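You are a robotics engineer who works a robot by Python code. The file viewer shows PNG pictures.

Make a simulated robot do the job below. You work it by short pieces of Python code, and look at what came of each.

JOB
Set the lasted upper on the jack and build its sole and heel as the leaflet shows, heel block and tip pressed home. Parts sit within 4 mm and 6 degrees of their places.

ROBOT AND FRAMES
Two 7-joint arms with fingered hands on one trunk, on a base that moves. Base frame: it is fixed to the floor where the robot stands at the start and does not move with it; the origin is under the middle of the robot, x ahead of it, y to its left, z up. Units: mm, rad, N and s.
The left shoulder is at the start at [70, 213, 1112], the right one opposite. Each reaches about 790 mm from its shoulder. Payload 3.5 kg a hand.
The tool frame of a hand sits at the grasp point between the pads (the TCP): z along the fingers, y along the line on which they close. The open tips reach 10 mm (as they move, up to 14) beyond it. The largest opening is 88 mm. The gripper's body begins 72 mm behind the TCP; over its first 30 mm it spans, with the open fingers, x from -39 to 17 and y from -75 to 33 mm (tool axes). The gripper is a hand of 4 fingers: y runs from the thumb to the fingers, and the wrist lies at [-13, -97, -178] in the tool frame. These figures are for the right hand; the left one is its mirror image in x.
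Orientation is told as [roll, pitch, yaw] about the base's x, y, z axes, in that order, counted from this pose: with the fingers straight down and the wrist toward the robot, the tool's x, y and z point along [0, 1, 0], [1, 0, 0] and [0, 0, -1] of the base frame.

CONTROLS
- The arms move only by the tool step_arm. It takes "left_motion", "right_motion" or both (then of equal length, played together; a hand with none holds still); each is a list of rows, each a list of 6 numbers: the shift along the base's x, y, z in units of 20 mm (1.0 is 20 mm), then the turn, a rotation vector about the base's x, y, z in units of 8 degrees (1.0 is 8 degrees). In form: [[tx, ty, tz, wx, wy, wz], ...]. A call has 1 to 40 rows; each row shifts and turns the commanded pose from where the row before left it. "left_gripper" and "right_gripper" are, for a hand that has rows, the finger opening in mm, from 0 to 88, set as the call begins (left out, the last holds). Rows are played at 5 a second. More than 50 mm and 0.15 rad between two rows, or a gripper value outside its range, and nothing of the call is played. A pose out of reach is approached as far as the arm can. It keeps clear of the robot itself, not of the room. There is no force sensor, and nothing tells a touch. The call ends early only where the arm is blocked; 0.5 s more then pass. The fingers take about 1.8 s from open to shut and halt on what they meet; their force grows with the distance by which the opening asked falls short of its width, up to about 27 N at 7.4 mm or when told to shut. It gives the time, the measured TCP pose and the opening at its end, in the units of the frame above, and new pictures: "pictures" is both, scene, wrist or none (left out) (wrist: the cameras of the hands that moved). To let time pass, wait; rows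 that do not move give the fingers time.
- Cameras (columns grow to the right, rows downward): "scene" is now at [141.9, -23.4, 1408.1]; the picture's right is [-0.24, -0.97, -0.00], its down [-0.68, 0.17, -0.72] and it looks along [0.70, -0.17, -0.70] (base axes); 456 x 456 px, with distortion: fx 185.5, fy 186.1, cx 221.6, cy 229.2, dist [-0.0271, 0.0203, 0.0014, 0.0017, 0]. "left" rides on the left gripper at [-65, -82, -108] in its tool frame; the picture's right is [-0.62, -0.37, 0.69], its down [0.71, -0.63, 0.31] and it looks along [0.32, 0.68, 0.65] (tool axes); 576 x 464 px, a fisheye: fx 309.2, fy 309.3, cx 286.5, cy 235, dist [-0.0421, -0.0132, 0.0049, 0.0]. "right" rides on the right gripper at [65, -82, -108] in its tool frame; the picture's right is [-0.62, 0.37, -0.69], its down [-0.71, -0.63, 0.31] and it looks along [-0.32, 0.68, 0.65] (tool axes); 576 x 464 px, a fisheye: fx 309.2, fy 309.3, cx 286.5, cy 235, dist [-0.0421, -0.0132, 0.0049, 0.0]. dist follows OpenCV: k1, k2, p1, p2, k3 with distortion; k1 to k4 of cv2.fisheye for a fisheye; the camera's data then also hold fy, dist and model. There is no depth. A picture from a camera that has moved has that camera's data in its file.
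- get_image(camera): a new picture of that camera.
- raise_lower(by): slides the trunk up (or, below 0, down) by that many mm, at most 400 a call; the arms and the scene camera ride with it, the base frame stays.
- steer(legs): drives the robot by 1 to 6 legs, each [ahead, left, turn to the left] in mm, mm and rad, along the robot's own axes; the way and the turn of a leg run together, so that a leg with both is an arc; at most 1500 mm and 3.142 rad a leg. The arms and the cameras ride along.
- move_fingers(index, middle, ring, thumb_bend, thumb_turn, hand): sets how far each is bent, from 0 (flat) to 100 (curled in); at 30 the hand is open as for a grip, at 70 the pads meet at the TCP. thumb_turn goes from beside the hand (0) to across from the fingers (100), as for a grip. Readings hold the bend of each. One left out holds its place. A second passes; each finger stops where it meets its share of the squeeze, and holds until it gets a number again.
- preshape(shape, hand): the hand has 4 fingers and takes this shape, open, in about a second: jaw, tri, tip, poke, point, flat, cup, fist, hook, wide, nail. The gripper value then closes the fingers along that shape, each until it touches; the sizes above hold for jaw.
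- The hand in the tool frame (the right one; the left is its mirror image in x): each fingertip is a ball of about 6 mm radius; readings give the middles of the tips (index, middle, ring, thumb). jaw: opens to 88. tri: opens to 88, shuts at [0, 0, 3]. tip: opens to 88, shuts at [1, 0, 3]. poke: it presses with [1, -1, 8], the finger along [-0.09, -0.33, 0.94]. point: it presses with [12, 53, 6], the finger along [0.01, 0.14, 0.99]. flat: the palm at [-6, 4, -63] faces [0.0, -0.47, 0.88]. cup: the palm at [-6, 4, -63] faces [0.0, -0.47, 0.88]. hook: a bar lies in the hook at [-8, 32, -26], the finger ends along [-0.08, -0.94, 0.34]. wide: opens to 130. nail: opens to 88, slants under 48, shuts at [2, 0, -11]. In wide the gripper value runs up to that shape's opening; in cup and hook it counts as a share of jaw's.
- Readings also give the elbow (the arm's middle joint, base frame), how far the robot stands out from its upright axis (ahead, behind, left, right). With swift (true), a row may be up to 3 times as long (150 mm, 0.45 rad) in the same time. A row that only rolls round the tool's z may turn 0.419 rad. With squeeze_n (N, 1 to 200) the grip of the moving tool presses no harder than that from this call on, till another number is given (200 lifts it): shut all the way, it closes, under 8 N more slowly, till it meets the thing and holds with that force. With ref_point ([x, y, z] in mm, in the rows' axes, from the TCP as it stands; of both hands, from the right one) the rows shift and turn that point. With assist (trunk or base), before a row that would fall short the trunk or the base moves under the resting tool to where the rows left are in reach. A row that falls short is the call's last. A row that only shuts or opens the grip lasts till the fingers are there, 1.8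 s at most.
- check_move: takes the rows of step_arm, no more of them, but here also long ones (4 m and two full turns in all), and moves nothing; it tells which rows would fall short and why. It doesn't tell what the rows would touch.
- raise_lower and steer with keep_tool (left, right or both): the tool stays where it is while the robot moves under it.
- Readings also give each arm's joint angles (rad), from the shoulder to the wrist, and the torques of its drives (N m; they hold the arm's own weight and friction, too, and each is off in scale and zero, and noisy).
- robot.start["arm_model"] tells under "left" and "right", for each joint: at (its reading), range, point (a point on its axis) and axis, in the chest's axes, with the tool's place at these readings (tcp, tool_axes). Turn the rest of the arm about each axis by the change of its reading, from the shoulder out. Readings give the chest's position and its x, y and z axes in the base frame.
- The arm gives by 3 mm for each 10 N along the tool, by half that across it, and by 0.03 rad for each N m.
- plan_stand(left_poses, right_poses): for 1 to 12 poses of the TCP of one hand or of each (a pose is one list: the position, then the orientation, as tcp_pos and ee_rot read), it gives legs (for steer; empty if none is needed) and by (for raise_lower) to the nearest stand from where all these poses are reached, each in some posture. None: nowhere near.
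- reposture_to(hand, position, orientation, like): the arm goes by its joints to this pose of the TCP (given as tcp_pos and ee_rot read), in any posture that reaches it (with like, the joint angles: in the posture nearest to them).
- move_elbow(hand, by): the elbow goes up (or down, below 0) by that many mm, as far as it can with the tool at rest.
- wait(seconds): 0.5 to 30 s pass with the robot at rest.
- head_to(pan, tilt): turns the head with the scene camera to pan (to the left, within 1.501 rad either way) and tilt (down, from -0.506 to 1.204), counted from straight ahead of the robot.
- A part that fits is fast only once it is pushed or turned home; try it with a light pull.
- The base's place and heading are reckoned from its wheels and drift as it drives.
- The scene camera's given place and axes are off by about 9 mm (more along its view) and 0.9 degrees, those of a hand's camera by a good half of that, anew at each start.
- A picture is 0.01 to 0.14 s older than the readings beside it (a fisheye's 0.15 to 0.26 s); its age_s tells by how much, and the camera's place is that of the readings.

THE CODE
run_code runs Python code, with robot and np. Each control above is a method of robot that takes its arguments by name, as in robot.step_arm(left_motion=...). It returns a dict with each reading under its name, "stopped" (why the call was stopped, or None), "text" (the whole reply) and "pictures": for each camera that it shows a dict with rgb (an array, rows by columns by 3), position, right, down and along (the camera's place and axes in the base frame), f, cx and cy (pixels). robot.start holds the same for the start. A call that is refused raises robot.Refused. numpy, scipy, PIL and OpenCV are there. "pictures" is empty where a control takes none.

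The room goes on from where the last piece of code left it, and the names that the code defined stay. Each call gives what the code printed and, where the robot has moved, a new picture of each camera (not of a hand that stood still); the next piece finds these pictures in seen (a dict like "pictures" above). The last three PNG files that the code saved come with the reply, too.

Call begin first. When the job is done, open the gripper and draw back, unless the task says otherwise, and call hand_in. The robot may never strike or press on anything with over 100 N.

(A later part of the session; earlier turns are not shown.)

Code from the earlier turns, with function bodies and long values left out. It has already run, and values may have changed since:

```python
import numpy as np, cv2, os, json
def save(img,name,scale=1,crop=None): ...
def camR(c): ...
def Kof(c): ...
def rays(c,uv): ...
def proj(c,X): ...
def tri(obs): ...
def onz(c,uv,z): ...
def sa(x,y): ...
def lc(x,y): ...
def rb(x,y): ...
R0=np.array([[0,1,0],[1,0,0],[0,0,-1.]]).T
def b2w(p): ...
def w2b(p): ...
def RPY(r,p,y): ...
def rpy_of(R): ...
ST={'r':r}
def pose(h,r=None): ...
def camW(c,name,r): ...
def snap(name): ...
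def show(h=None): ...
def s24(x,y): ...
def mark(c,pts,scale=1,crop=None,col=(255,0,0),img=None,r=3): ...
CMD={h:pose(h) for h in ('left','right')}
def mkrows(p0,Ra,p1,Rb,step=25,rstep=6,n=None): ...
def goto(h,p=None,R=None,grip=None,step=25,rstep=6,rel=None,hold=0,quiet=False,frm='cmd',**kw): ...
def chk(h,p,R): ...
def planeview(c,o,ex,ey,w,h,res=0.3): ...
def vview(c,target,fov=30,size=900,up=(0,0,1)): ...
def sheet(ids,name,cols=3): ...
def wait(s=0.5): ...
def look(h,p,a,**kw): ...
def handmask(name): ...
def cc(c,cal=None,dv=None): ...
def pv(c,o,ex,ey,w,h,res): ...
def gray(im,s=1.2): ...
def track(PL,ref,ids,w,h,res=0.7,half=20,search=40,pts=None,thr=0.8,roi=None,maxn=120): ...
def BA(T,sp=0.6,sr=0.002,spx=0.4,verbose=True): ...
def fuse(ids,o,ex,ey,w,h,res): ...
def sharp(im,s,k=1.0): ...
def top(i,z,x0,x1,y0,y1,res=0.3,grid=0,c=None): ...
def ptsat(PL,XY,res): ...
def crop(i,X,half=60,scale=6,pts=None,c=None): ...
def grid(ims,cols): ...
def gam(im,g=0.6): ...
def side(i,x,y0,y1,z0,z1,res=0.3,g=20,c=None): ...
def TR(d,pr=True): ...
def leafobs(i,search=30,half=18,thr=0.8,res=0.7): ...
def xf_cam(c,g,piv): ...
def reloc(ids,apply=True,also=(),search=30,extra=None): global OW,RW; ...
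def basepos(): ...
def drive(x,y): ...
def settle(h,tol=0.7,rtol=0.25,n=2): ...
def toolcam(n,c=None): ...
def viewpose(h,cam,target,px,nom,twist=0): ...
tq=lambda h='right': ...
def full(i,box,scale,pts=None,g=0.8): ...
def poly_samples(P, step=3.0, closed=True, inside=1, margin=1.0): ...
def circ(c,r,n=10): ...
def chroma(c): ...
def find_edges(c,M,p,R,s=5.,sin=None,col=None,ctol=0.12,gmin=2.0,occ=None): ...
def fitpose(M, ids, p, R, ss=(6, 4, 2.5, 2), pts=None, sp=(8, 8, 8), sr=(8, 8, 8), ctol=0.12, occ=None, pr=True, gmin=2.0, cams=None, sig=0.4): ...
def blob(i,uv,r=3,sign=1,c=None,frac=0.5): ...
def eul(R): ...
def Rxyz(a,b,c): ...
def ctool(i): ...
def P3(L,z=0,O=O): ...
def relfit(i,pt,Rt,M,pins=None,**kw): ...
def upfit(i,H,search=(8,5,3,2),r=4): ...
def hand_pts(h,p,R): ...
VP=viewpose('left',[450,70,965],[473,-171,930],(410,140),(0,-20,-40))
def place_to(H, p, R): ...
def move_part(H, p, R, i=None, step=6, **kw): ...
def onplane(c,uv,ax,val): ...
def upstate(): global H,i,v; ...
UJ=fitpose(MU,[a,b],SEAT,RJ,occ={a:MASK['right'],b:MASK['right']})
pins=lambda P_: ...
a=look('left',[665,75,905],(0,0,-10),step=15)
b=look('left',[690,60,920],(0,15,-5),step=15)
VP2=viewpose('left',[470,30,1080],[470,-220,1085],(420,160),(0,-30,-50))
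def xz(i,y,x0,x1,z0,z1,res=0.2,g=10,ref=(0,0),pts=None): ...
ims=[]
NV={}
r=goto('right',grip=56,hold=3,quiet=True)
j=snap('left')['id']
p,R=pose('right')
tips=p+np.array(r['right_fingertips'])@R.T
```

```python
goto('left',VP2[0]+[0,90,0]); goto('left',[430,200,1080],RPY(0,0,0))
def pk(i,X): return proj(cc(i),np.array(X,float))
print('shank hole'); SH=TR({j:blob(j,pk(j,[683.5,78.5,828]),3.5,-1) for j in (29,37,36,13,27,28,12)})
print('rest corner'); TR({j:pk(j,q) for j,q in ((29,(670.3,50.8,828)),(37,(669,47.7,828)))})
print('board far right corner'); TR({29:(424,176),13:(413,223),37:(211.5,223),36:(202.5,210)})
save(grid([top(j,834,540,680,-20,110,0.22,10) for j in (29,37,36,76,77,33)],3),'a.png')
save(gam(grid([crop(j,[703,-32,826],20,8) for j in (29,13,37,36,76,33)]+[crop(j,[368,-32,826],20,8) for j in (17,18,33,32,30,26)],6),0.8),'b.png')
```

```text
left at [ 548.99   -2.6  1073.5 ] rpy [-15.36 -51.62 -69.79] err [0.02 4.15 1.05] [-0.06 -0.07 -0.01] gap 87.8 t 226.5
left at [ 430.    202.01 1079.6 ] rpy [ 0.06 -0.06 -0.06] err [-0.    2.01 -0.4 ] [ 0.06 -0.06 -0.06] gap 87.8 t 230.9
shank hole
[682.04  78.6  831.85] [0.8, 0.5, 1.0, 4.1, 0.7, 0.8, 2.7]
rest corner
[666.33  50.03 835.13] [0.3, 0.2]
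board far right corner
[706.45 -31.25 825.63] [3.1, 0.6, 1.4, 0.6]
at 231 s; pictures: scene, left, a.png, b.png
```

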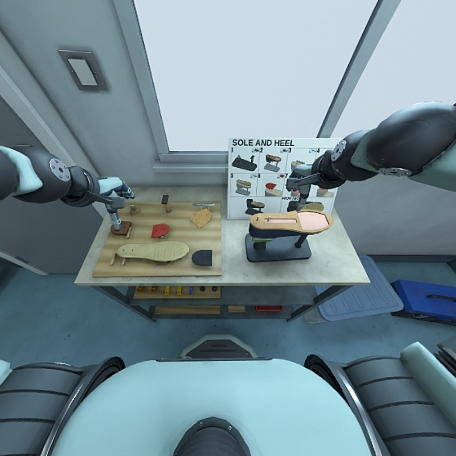

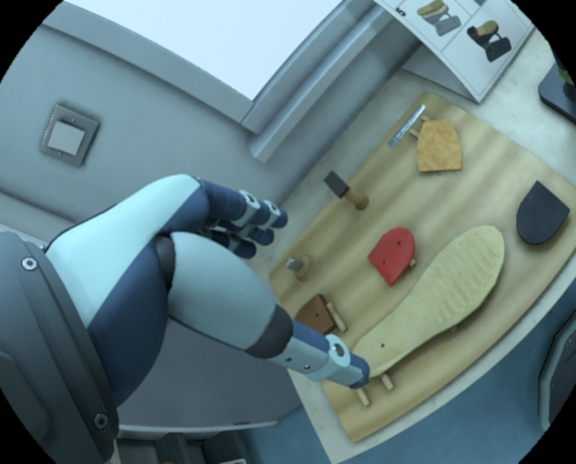

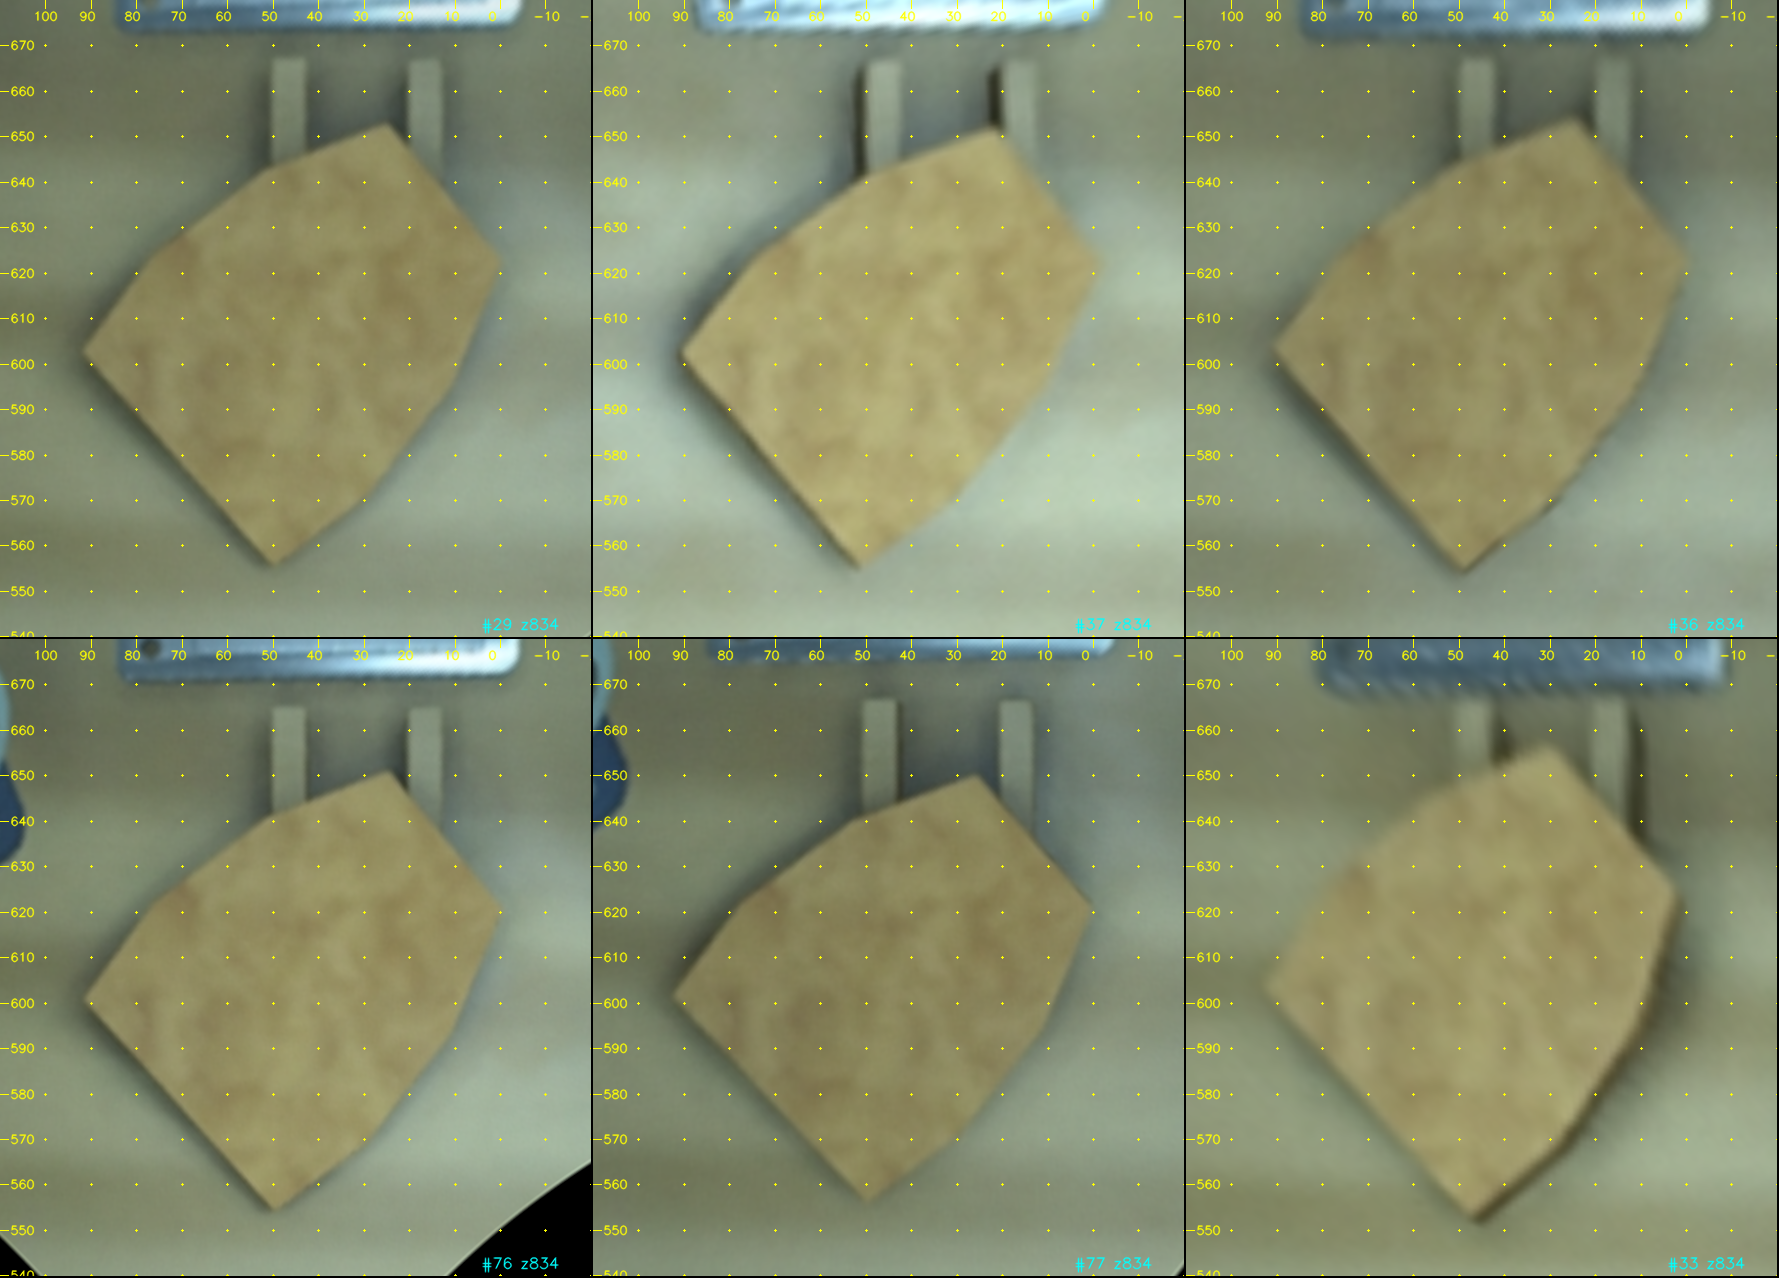

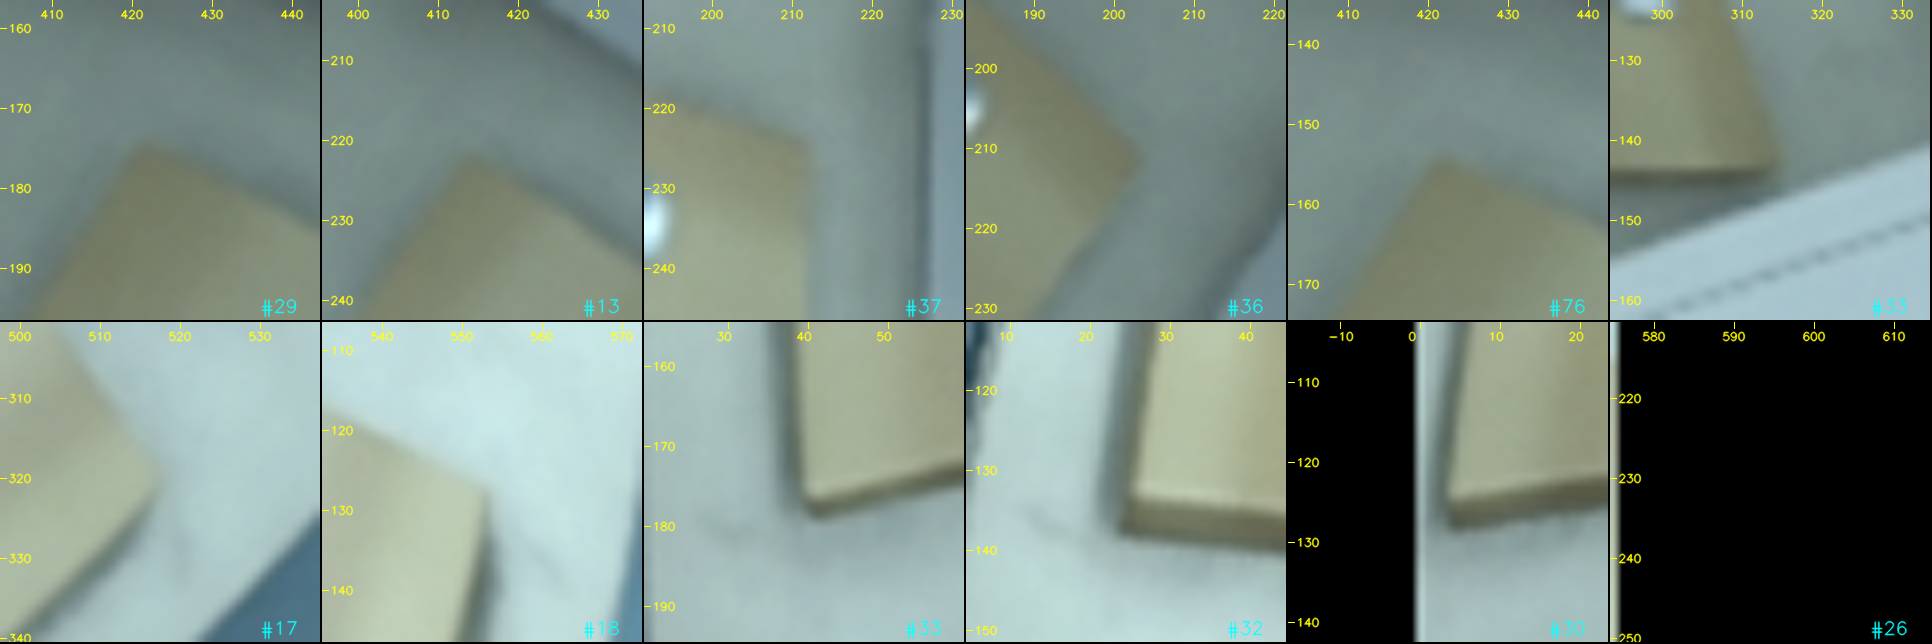

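```python
print('board'); TR({29:(421.8,174),13:(413.8,221.3),37:(212.2,224.5),36:(203.6,211),76:(422,153.7)}); TR({17:(517.7,320.7),18:(553.3,127.3),33:(39.7,176.3),32:(25.3,133.3),30:(3.7,124.8)})
goto('right',[480,-170,1080],RPY(0,0,0),grip=88)
drive(22,190)
a=look('right',[540,-70,1080],(0,0,5)); b=look('right',[580,0,1040],(0,0,-10))
reloc([a,b])
ST['r']=robot.preshape(shape='nail',hand='right')
goto('right',[683,30,930],RPY(0,0,0),grip=20,step=20); wait(); s1=snap('right')['id']
goto('right',[683.5,61,870],RPY(0,0,1.0),step=15); settle('right'); wait(); s2=snap('right')['id']
save(grid([top(j,829,640,715,-15,110,0.15,10) for j in (a,b,s1,s2)],2),'a.png'); print(ST['r']['right_fingertips'],tq())
```

```text
board
[706.65 -33.09 825.24] [0.4, 0.6, 0.1, 0.5, 2.0]
[368.09 -32.58 824.94] [0.2, 0.2, 0.2, 0.1, 0.3]
right at [ 482.68 -169.16 1080.8 ] rpy [-0.17  0.    0.11] err [2.68 0.84 0.8 ] [-0.17 -0.    0.11] gap 80.9 t 232.5
base [ 18.35 191.27  -0.  ] stopped None
right at [ 539.18  -69.72 1080.5 ] rpy [0.06 0.06 5.09] err [-0.82  0.28  0.5 ] [0.05 0.06 0.09] gap 80.9 t 237.8
right at [ 578.76    0.33 1040.5 ] rpy [-0.17 -0.11 -9.98] err [-1.24  0.33  0.5 ] [-0.19 -0.08  0.02] gap 80.9 t 240.3
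reloc shift [ 2.34 -1.39] yaw 0.08 {84: 42, 85: 19} cost 70.3
   84 [-0.12 -0.22 -0.75] [ 0.1   0.05 -0.01]
   85 [0.13 0.22 0.11] [ 0.01 -0.02  0.01]
right at [681.34  29.35 929.  ] rpy [-0.23  0.34 -0.09] err [-1.66 -0.65 -1.  ] [-0.23  0.34 -0.09] gap 20.2 t 244.1
right at [681.75  62.18 869.2 ] rpy [-0.23  0.34  0.99] err [-1.75  1.18 -0.8 ] [-0.24  0.34 -0.  ] gap 20.6 t 246.1
right settled [682.58  62.85 870.5 ] [-0.23 -0.11  0.99]
[[1.6, 15.5, -10.5], [-8.3, -2.9, -40.0], [-20.6, -6.3, -46.4], [2.0, -17.0, -11.2]] [12.54  0.25  4.47 -2.43 -0.34  0.46 -0.04]
at 248 s; pictures: scene, right, left, a.png
```

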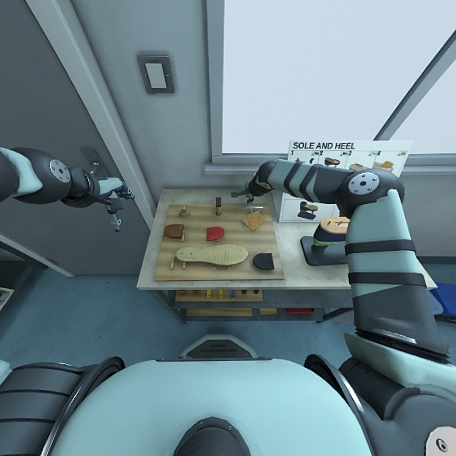

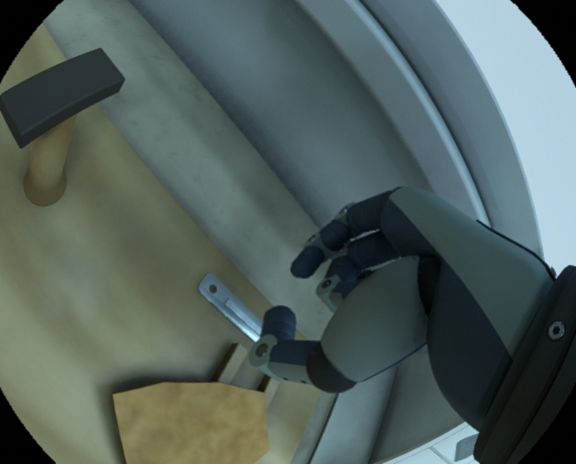

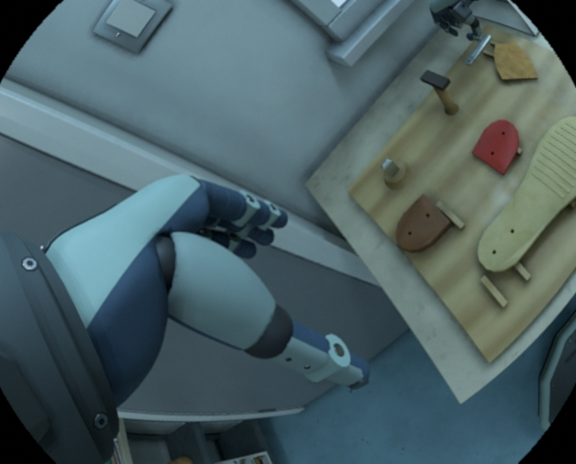

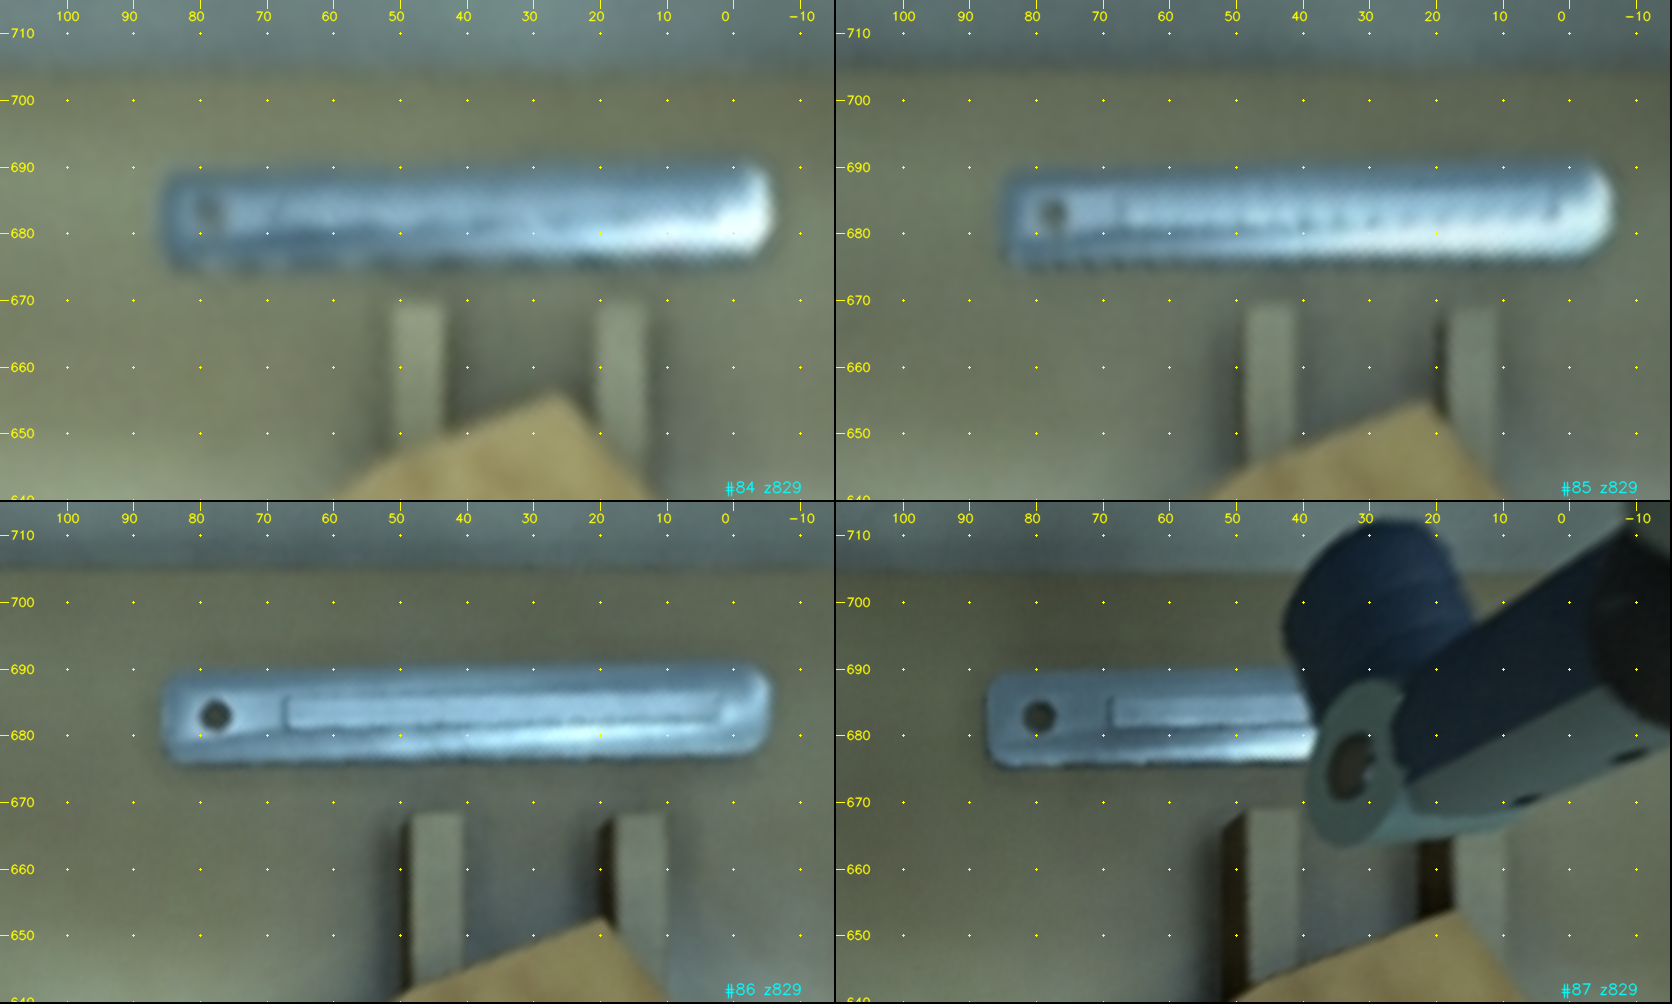

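```python
def st(h='right'):
    r=ST['r']; p,R=pose(h); print('   z %.1f cmd %.1f'%(p[2],CMD[h][0][2]),'tq',tq(h),'gap',r[h+'_finger_gap'],'tips',r[h+'_fingertips'][0],r[h+'_fingertips'][3])
print('elbow',b2w(ST['r']['right_elbow']))
goto('right',[684,61,835],step=8); settle('right'); wait(); s3=snap('right')['id']; st()
for z in (829,826,824.5,823,821.5):
    goto('right',[684,61,z],step=2,quiet=True); wait(); st()
    if tq()[5]<0.0: break
s4=snap('right')['id']; show('right')
save(grid([full(j,(170,200,380,400),4) for j in (s3,s4)],2),'a.png')
```

```text
elbow [ 373.28  -74.7  1195.2 ]
right at [682.35  61.57 835.6 ] rpy [-0.23  0.    0.99] err [-1.65  0.57  0.6 ] [-0.23 -0.   -0.01] gap 20.6 t 248.9
right settled [684.38  63.24 834.9 ] [-0.34  0.    0.94]
   z 835.1 cmd 835.0 tq [12.96 -0.36  4.1  -2.2  -0.35  0.44 -0.05] gap 20.6 tips [1.6, 15.5, -10.5] [2.0, -17.0, -11.2]
   z 828.9 cmd 829.0 tq [13.29  0.37  4.1  -2.56 -0.36  0.39 -0.09] gap 20.6 tips [1.6, 15.5, -10.5] [2.0, -17.0, -11.2]
   z 826.7 cmd 826.0 tq [13.19 -0.14  4.12 -2.3  -0.31  0.42 -0.05] gap 20.6 tips [1.6, 15.5, -10.5] [2.0, -17.0, -11.2]
   z 824.8 cmd 824.5 tq [13.33 -0.05  4.25 -2.32 -0.35  0.45 -0.02] gap 20.6 tips [1.6, 15.5, -10.5] [2.0, -17.0, -11.2]
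   z 824.0 cmd 823.0 tq [11.94 -0.04  3.33 -1.78 -0.09  0.18 -0.11] gap 20.7 tips [2.5, 16.0, -11.2] [2.0, -17.0, -11.2]
   z 823.8 cmd 821.5 tq [11.22  0.24  2.88 -1.26  0.01 -0.08 -0.12] gap 20.8 tips [2.5, 16.0, -11.2] [2.0, -17.0, -11.2]
right p [685.08  62.61 823.8 ] rpy [-0.29 -0.29  0.94] gap 20.8 q [ 1.82  0.21  0.78  1.19  0.62  0.09 -0.49] chest z 1114.1 t 256.2 stopped None
at 256 s; pictures: scene, right, a.png
```

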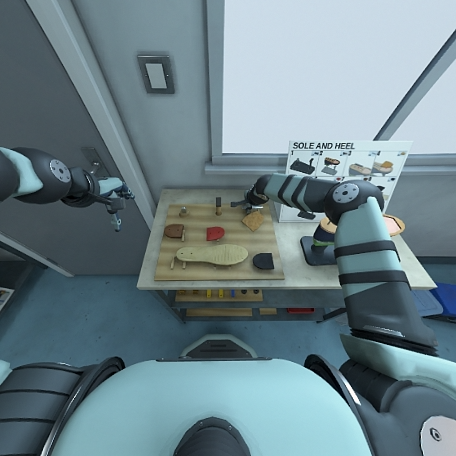

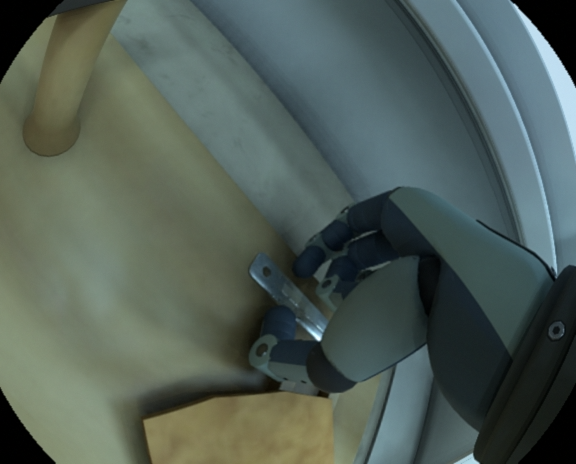

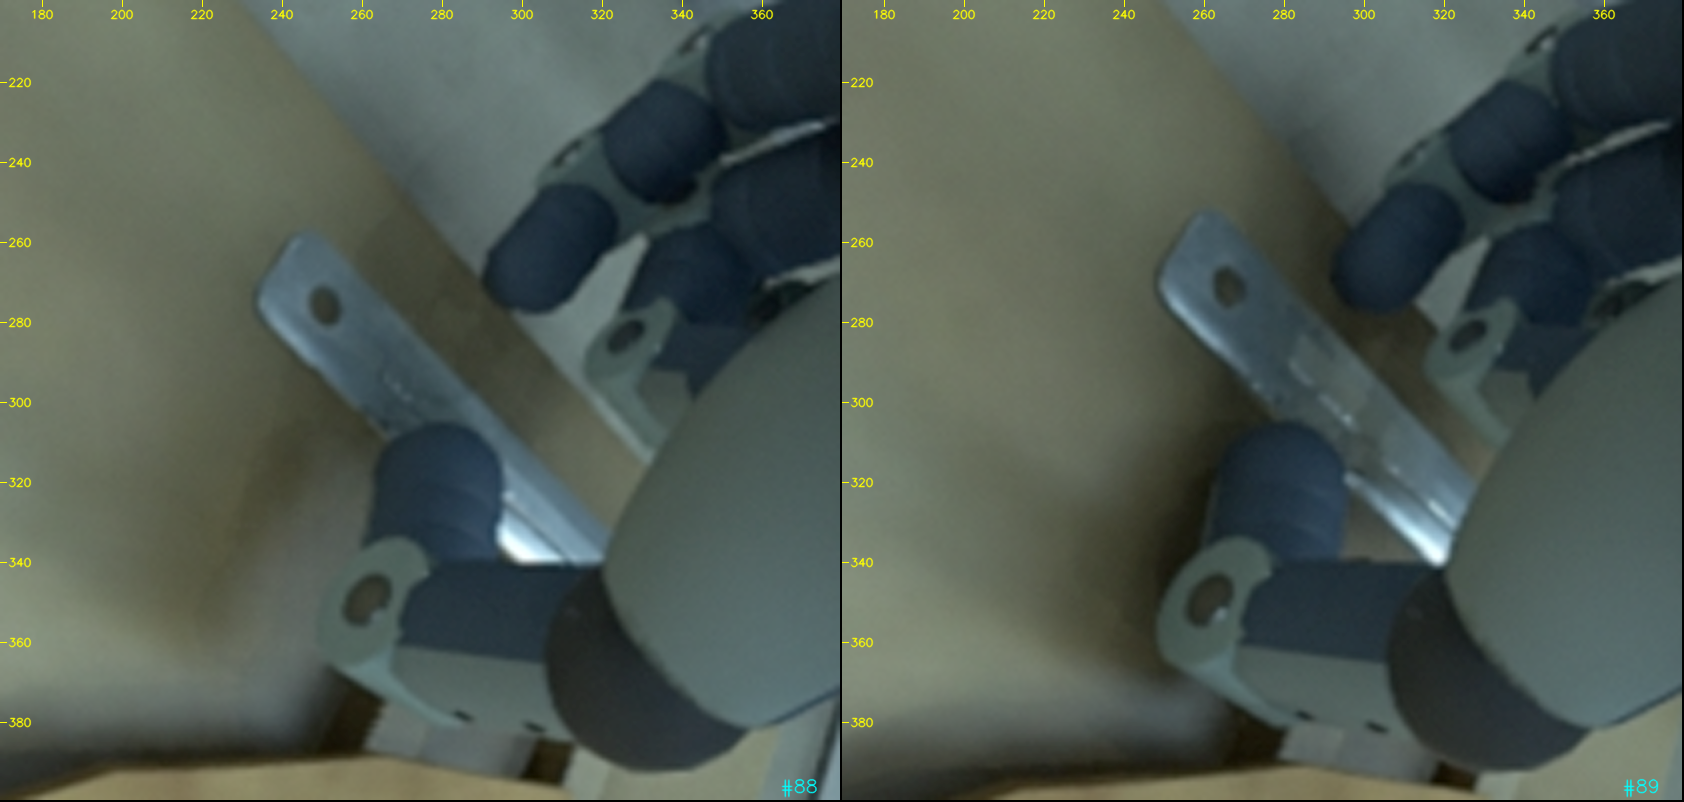

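```python
goto('right',grip=0,squeeze_n=5,hold=4); wait(); st(); s5=snap('right')['id']
goto('right',rel=[0,0,16],step=8); wait(); st(); s6=snap('right')['id']
save(grid([full(j,(170,200,400,400),4) for j in (s5,s6)],2),'a.png')
```

```text
right at [685.31  61.04 822.9 ] rpy [-0.29 -0.17  0.82] err [1.31 0.04 1.4 ] [-0.28 -0.18 -0.18] gap 10.5 t 258.0
   z 822.9 cmd 821.5 tq [10.85 -0.73  3.33 -1.11 -0.14 -0.32 -0.08] gap 10.5 tips [2.5, 10.2, -10.9] [1.9, -14.0, -11.8]
right at [683.98  59.86 838.3 ] rpy [-0.46  0.06  1.11] err [-0.02 -1.14  0.8 ] [-0.46  0.05  0.11] gap 9.9 t 259.3
   z 838.2 cmd 837.5 tq [13.16 -0.07  4.11 -2.29 -0.36  0.48 -0.06] gap 9.9 tips [3.7, 8.6, -10.9] [1.9, -14.0, -11.8]
at 260 s; pictures: scene, right, a.png
```

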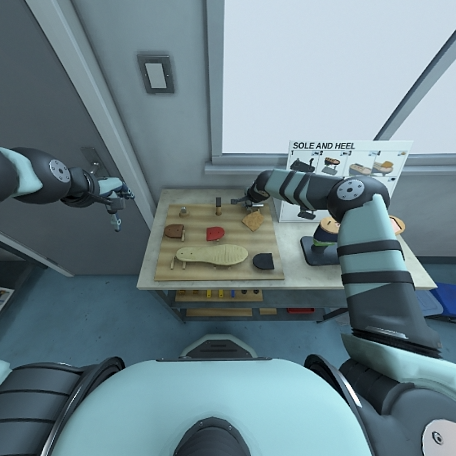

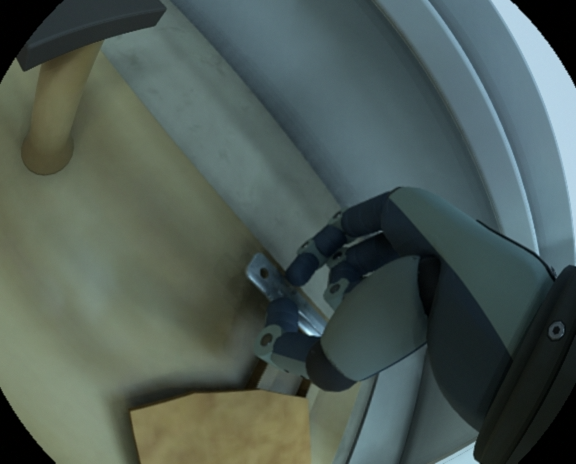

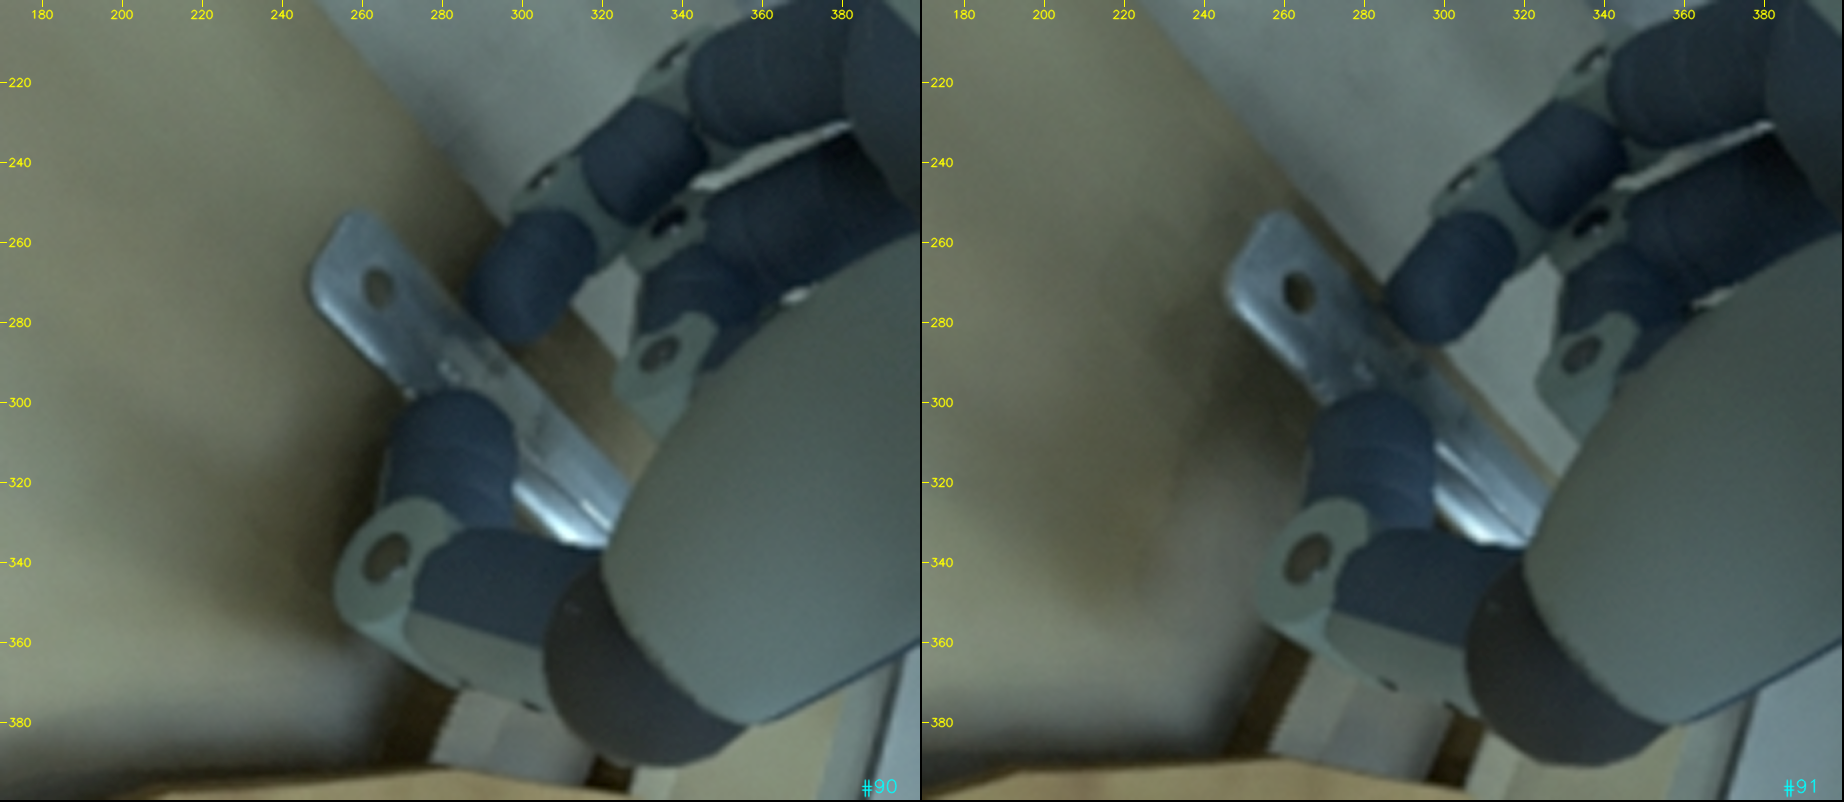

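```python
goto('right',rel=[0,0,60],step=8); wait(); s7=snap('right')['id']; st()
goto('right',[560,40,1040],RPY(0,0,0),step=15); goto('right',[478,10,1050],step=15); wait(); s8=snap('right')['id']; st()
save(grid([full(j,(170,200,400,400),4) for j in (s7,s8)],2),'a.png')
```

```text
right at [684.98  61.51 897.8 ] rpy [-0.29  0.    0.94] err [0.98 0.51 0.3 ] [-0.29 -0.   -0.06] gap 9.9 t 261.9
   z 898.4 cmd 897.5 tq [12.8   0.    4.28 -2.53 -0.32  0.47  0.  ] gap 9.9 tips [3.7, 8.6, -10.9] [1.9, -14.0, -11.8]
right at [ 558.68   40.33 1040.8 ] rpy [-0.29 -0.17 -0.04] err [-1.32  0.33  0.8 ] [-0.29 -0.17 -0.04] gap 9.9 t 265.4
right at [ 477.34   11.53 1050.7 ] rpy [-0.29 -0.06 -0.04] err [-0.66  1.53  0.7 ] [-0.29 -0.06 -0.04] gap 9.8 t 267.5
   z 1050.5 cmd 1050.0 tq [ 6.92 -3.47  4.73 -2.46 -0.14  0.52 -0.06] gap 9.8 tips [3.7, 8.6, -10.9] [1.9, -14.0, -11.8]
at 268 s; pictures: scene, right, a.png
```

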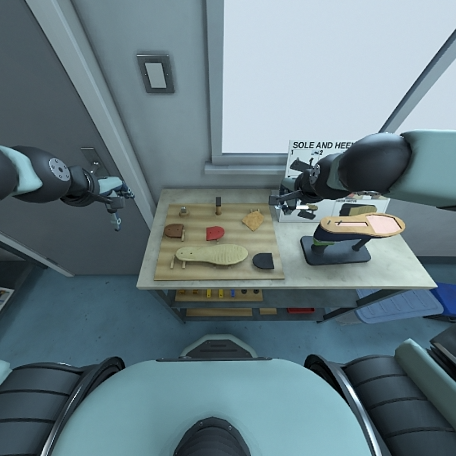

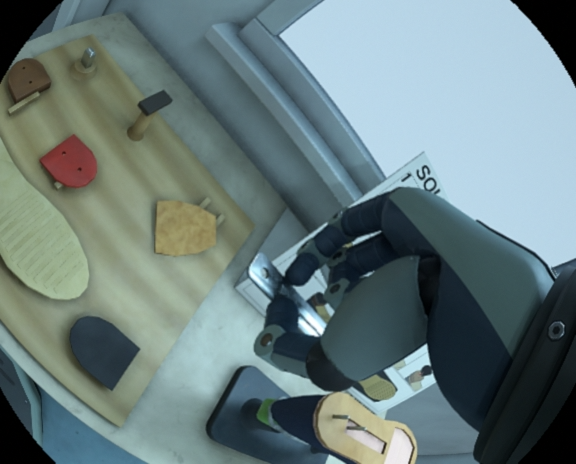

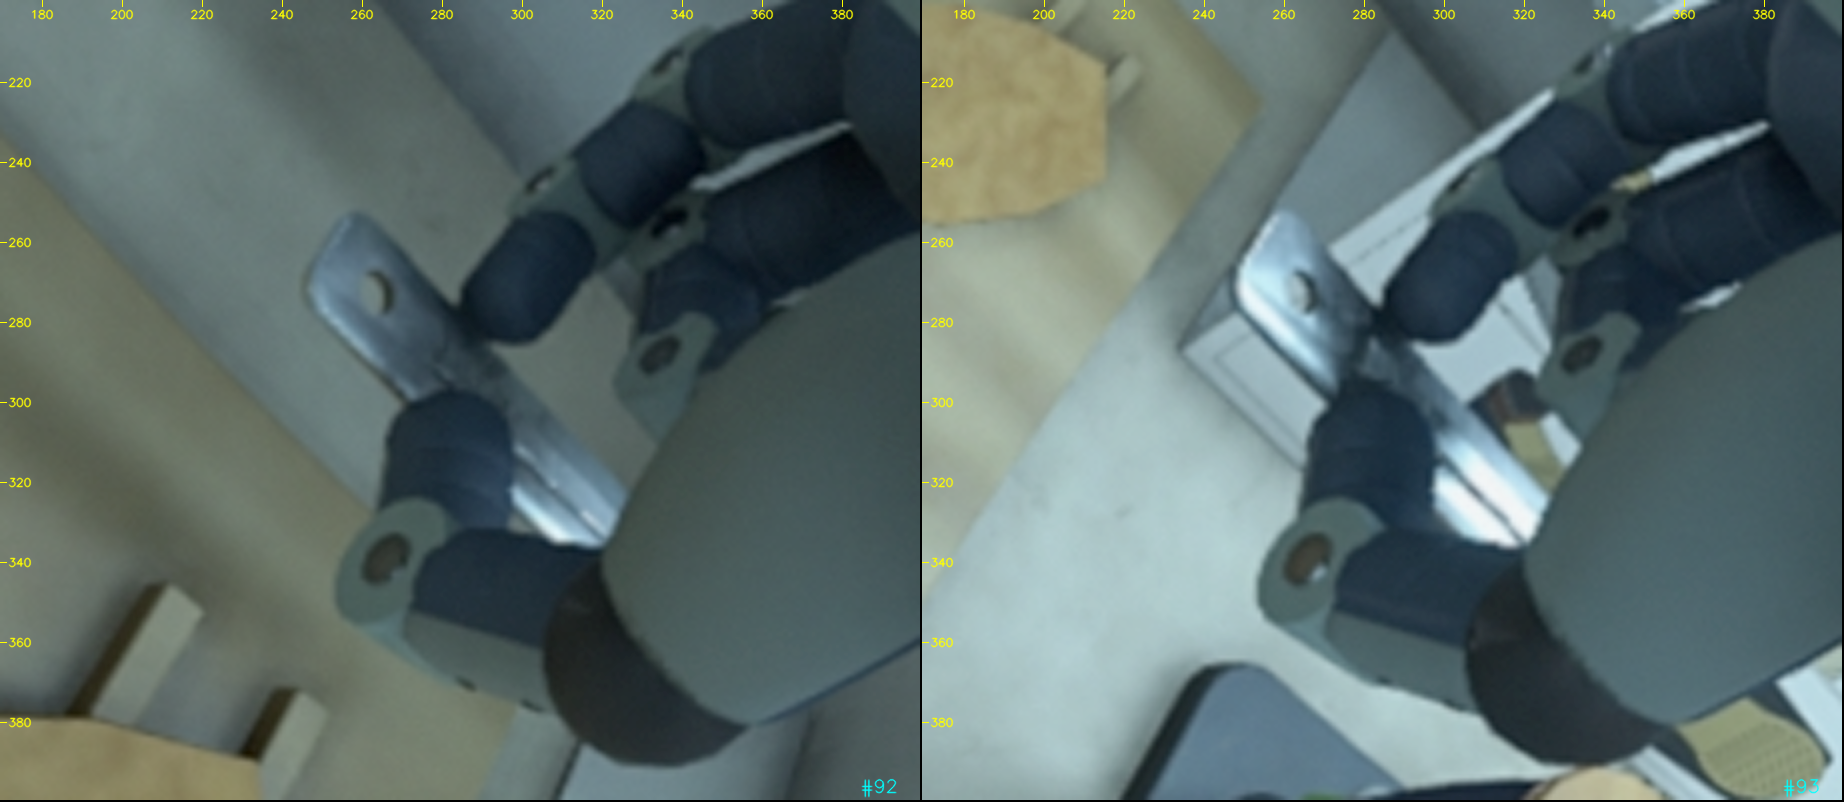

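```python
ST['r']=robot.preshape(shape='fist',hand='left')
drive(8,-5)
i=snap('right')['id']; reloc([i],search=45)
VP3=viewpose('left',[490,10,1070],[473,-171,995],(430,170),(0,-20,-50)); print(VP3[0],rpy_of(VP3[1]),hand_pts('left',*VP3)); print(chk('left',VP3[0]+[0,100,20],VP3[1]))
goto('right',[474,-188,1030],RPY(0,0,0),step=10)
goto('left',VP3[0]+[0,100,20],VP3[1]); goto('left',*VP3,step=15); wait()
i=snap('right')['id']; v=snap('left')['id']; reloc([i,v])
save(grid([crop(i,[474,-175,1015],90,4,pins(UJ)),crop(v,[474,-185,1015],90,4,pins(UJ))],2),'a.png')
```

```text
base [ 9.43 -8.58  0.  ] stopped None
reloc shift [-0.55  3.51] yaw -0.04 {94: 54} cost 32.1
   94 [-0.    0.   -0.24] [ 0.    0.02 -0.  ]
[ 556.03 -104.83 1000.63] [-20.23 -27.05 -68.81] [[ 567.74 -155.64 1020.5 ]
 [ 594.16 -149.2  1013.54]
 [ 537.15  -62.82  969.76]
 [ 487.23    7.22 1073.6 ]
 [ 566.84   71.3  1101.25]
 [ 580.68 -101.44 1077.31]]
every row is in reach
left fingertips at the last pose, as now bent (base frame): [[798.0, -264.0, 1059.0], [809.0, -258.0, 1055.0], [820.0, -250.0, 1053.0], [794.0, -301.0, 1045.0]]
right at [ 473.76 -188.51 1029.2 ] rpy [-0.11  0.06 -0.02] err [-0.24 -0.51 -0.8 ] [-0.11  0.06 -0.02] gap 9.8 t 273.8
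left at [ 555.29   -4.62 1020.5 ] rpy [-20.34 -26.93 -68.89] err [-0.74  0.21 -0.13] [ 0.08  0.14 -0.13] gap 0.1 t 277.1
left at [ 556.1  -106.11 1000.5 ] rpy [-20.45 -26.87 -68.72] err [ 0.06 -1.29 -0.13] [ 0.1   0.25 -0.01] gap 0.1 t 279.1
reloc shift [-0.03 -0.02] yaw 0.05 {95: 51, 96: 20} cost 23.1
   95 [-0.02  0.22  0.01] [-0.02  0.    0.05]
   96 [ 0.02 -0.22 -0.15] [ 0.14 -0.01 -0.04]
at 280 s; pictures: scene, right, left, a.png
```

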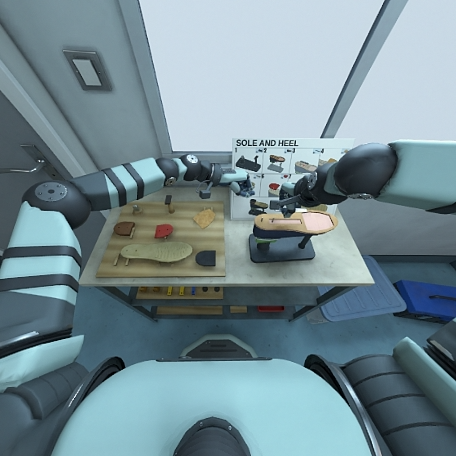

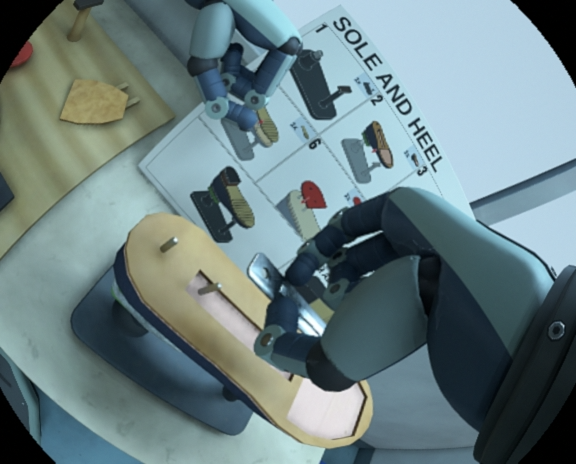

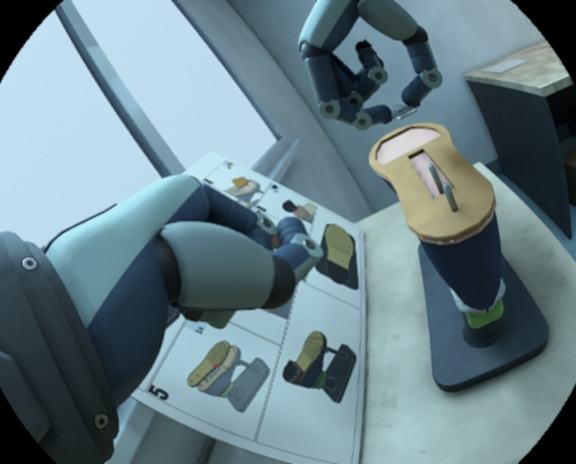

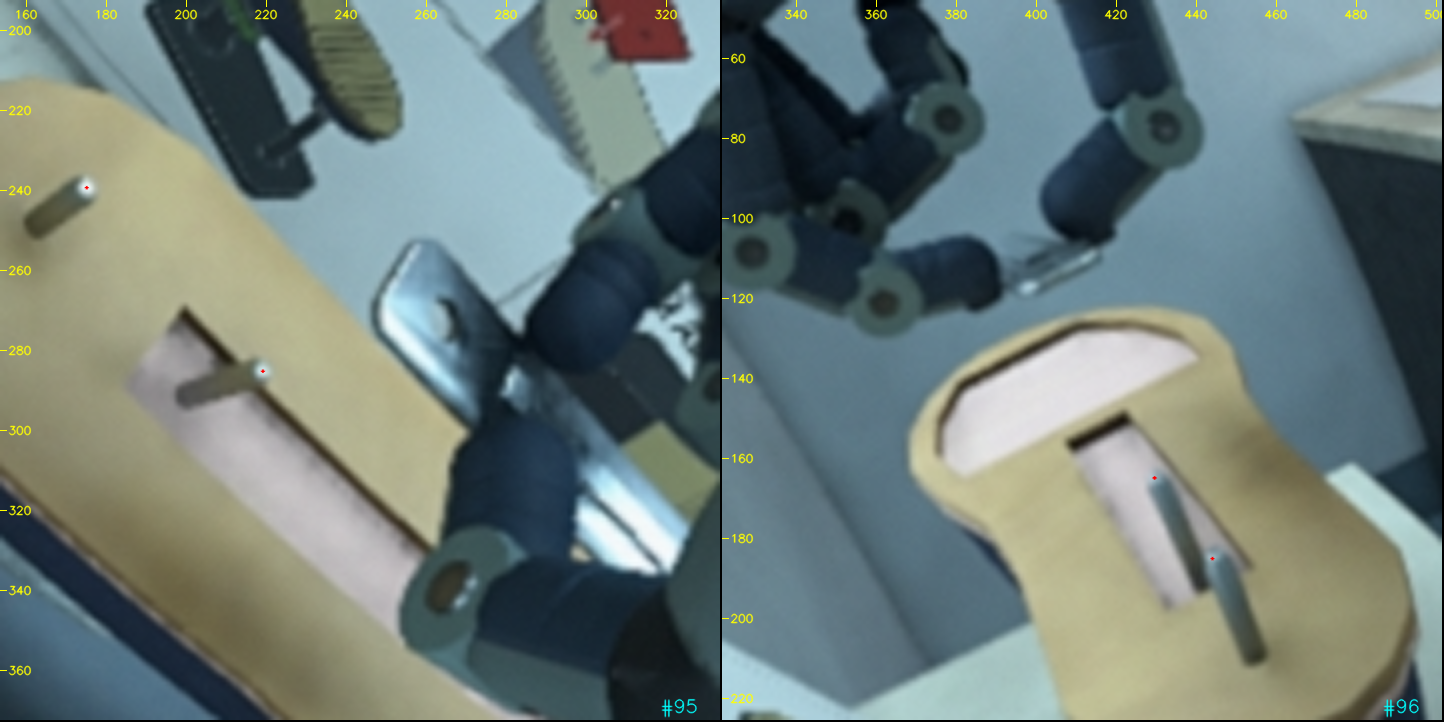

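```python
sA=(i,v)
goto('right',[470,-215,1030],RPY(0,0,45),step=8,rstep=4); wait(); i=snap('right')['id']; v=snap('left')['id']; sB=(i,v)
reloc([i,v],apply=False)
SKO=[[-4,7.7,0],[-6.8,5,0],[-6.8,-80,0],[-4,-83.4,0],[4,-83.4,0],[6.8,-80,0],[6.8,5,0],[4,7.7,0]]
MS=np.vstack([poly_samples(SKO,2.5),poly_samples(circ([0,0,0],2.45),5,inside=-1)])
tp,tR=ctool(s4); HS=(tR.T@(onz(cc(s4),(266.3,271),828)-tp),tR.T@Rxyz(0,0,1.0)); print(R0@HS[0],eul(R0@HS[1]))
def wpose(i,H): tp,tR=ctool(i); return tp+tR@H[0],tR@H[1]
def mp(M,P_): return P_[0]+M[:,:3]@P_[1].T
save(grid([crop(j,wpose(k,HS)[0]+wpose(k,HS)[1]@[0,-25,0],60,7,mp(MS,wpose(k,HS))[::2]) for k,j in ((sA[0],sA[0]),(sA[0],sA[1]),(i,i),(i,v))],2),'a.png')
```

```text
right at [ 470.44 -215.39 1029.4 ] rpy [ 0.29 -0.17 45.01] err [ 0.44 -0.39 -0.6 ] [0.32 0.08 0.01] gap 9.8 t 283.0
reloc shift [ 0. -0.] yaw -0.00 {97: 27, 98: 20} cost 65.8
   97 [ 0.61 -0.47  0.03] [ 0.03 -0.04 -0.07]
   98 [-0.04 -0.25 -0.27] [ 0.14 -0.01 -0.05]
[ 0.76 15.78  3.32] [0.33 0.34 0.03]
at 284 s; pictures: scene, right, a.png
```

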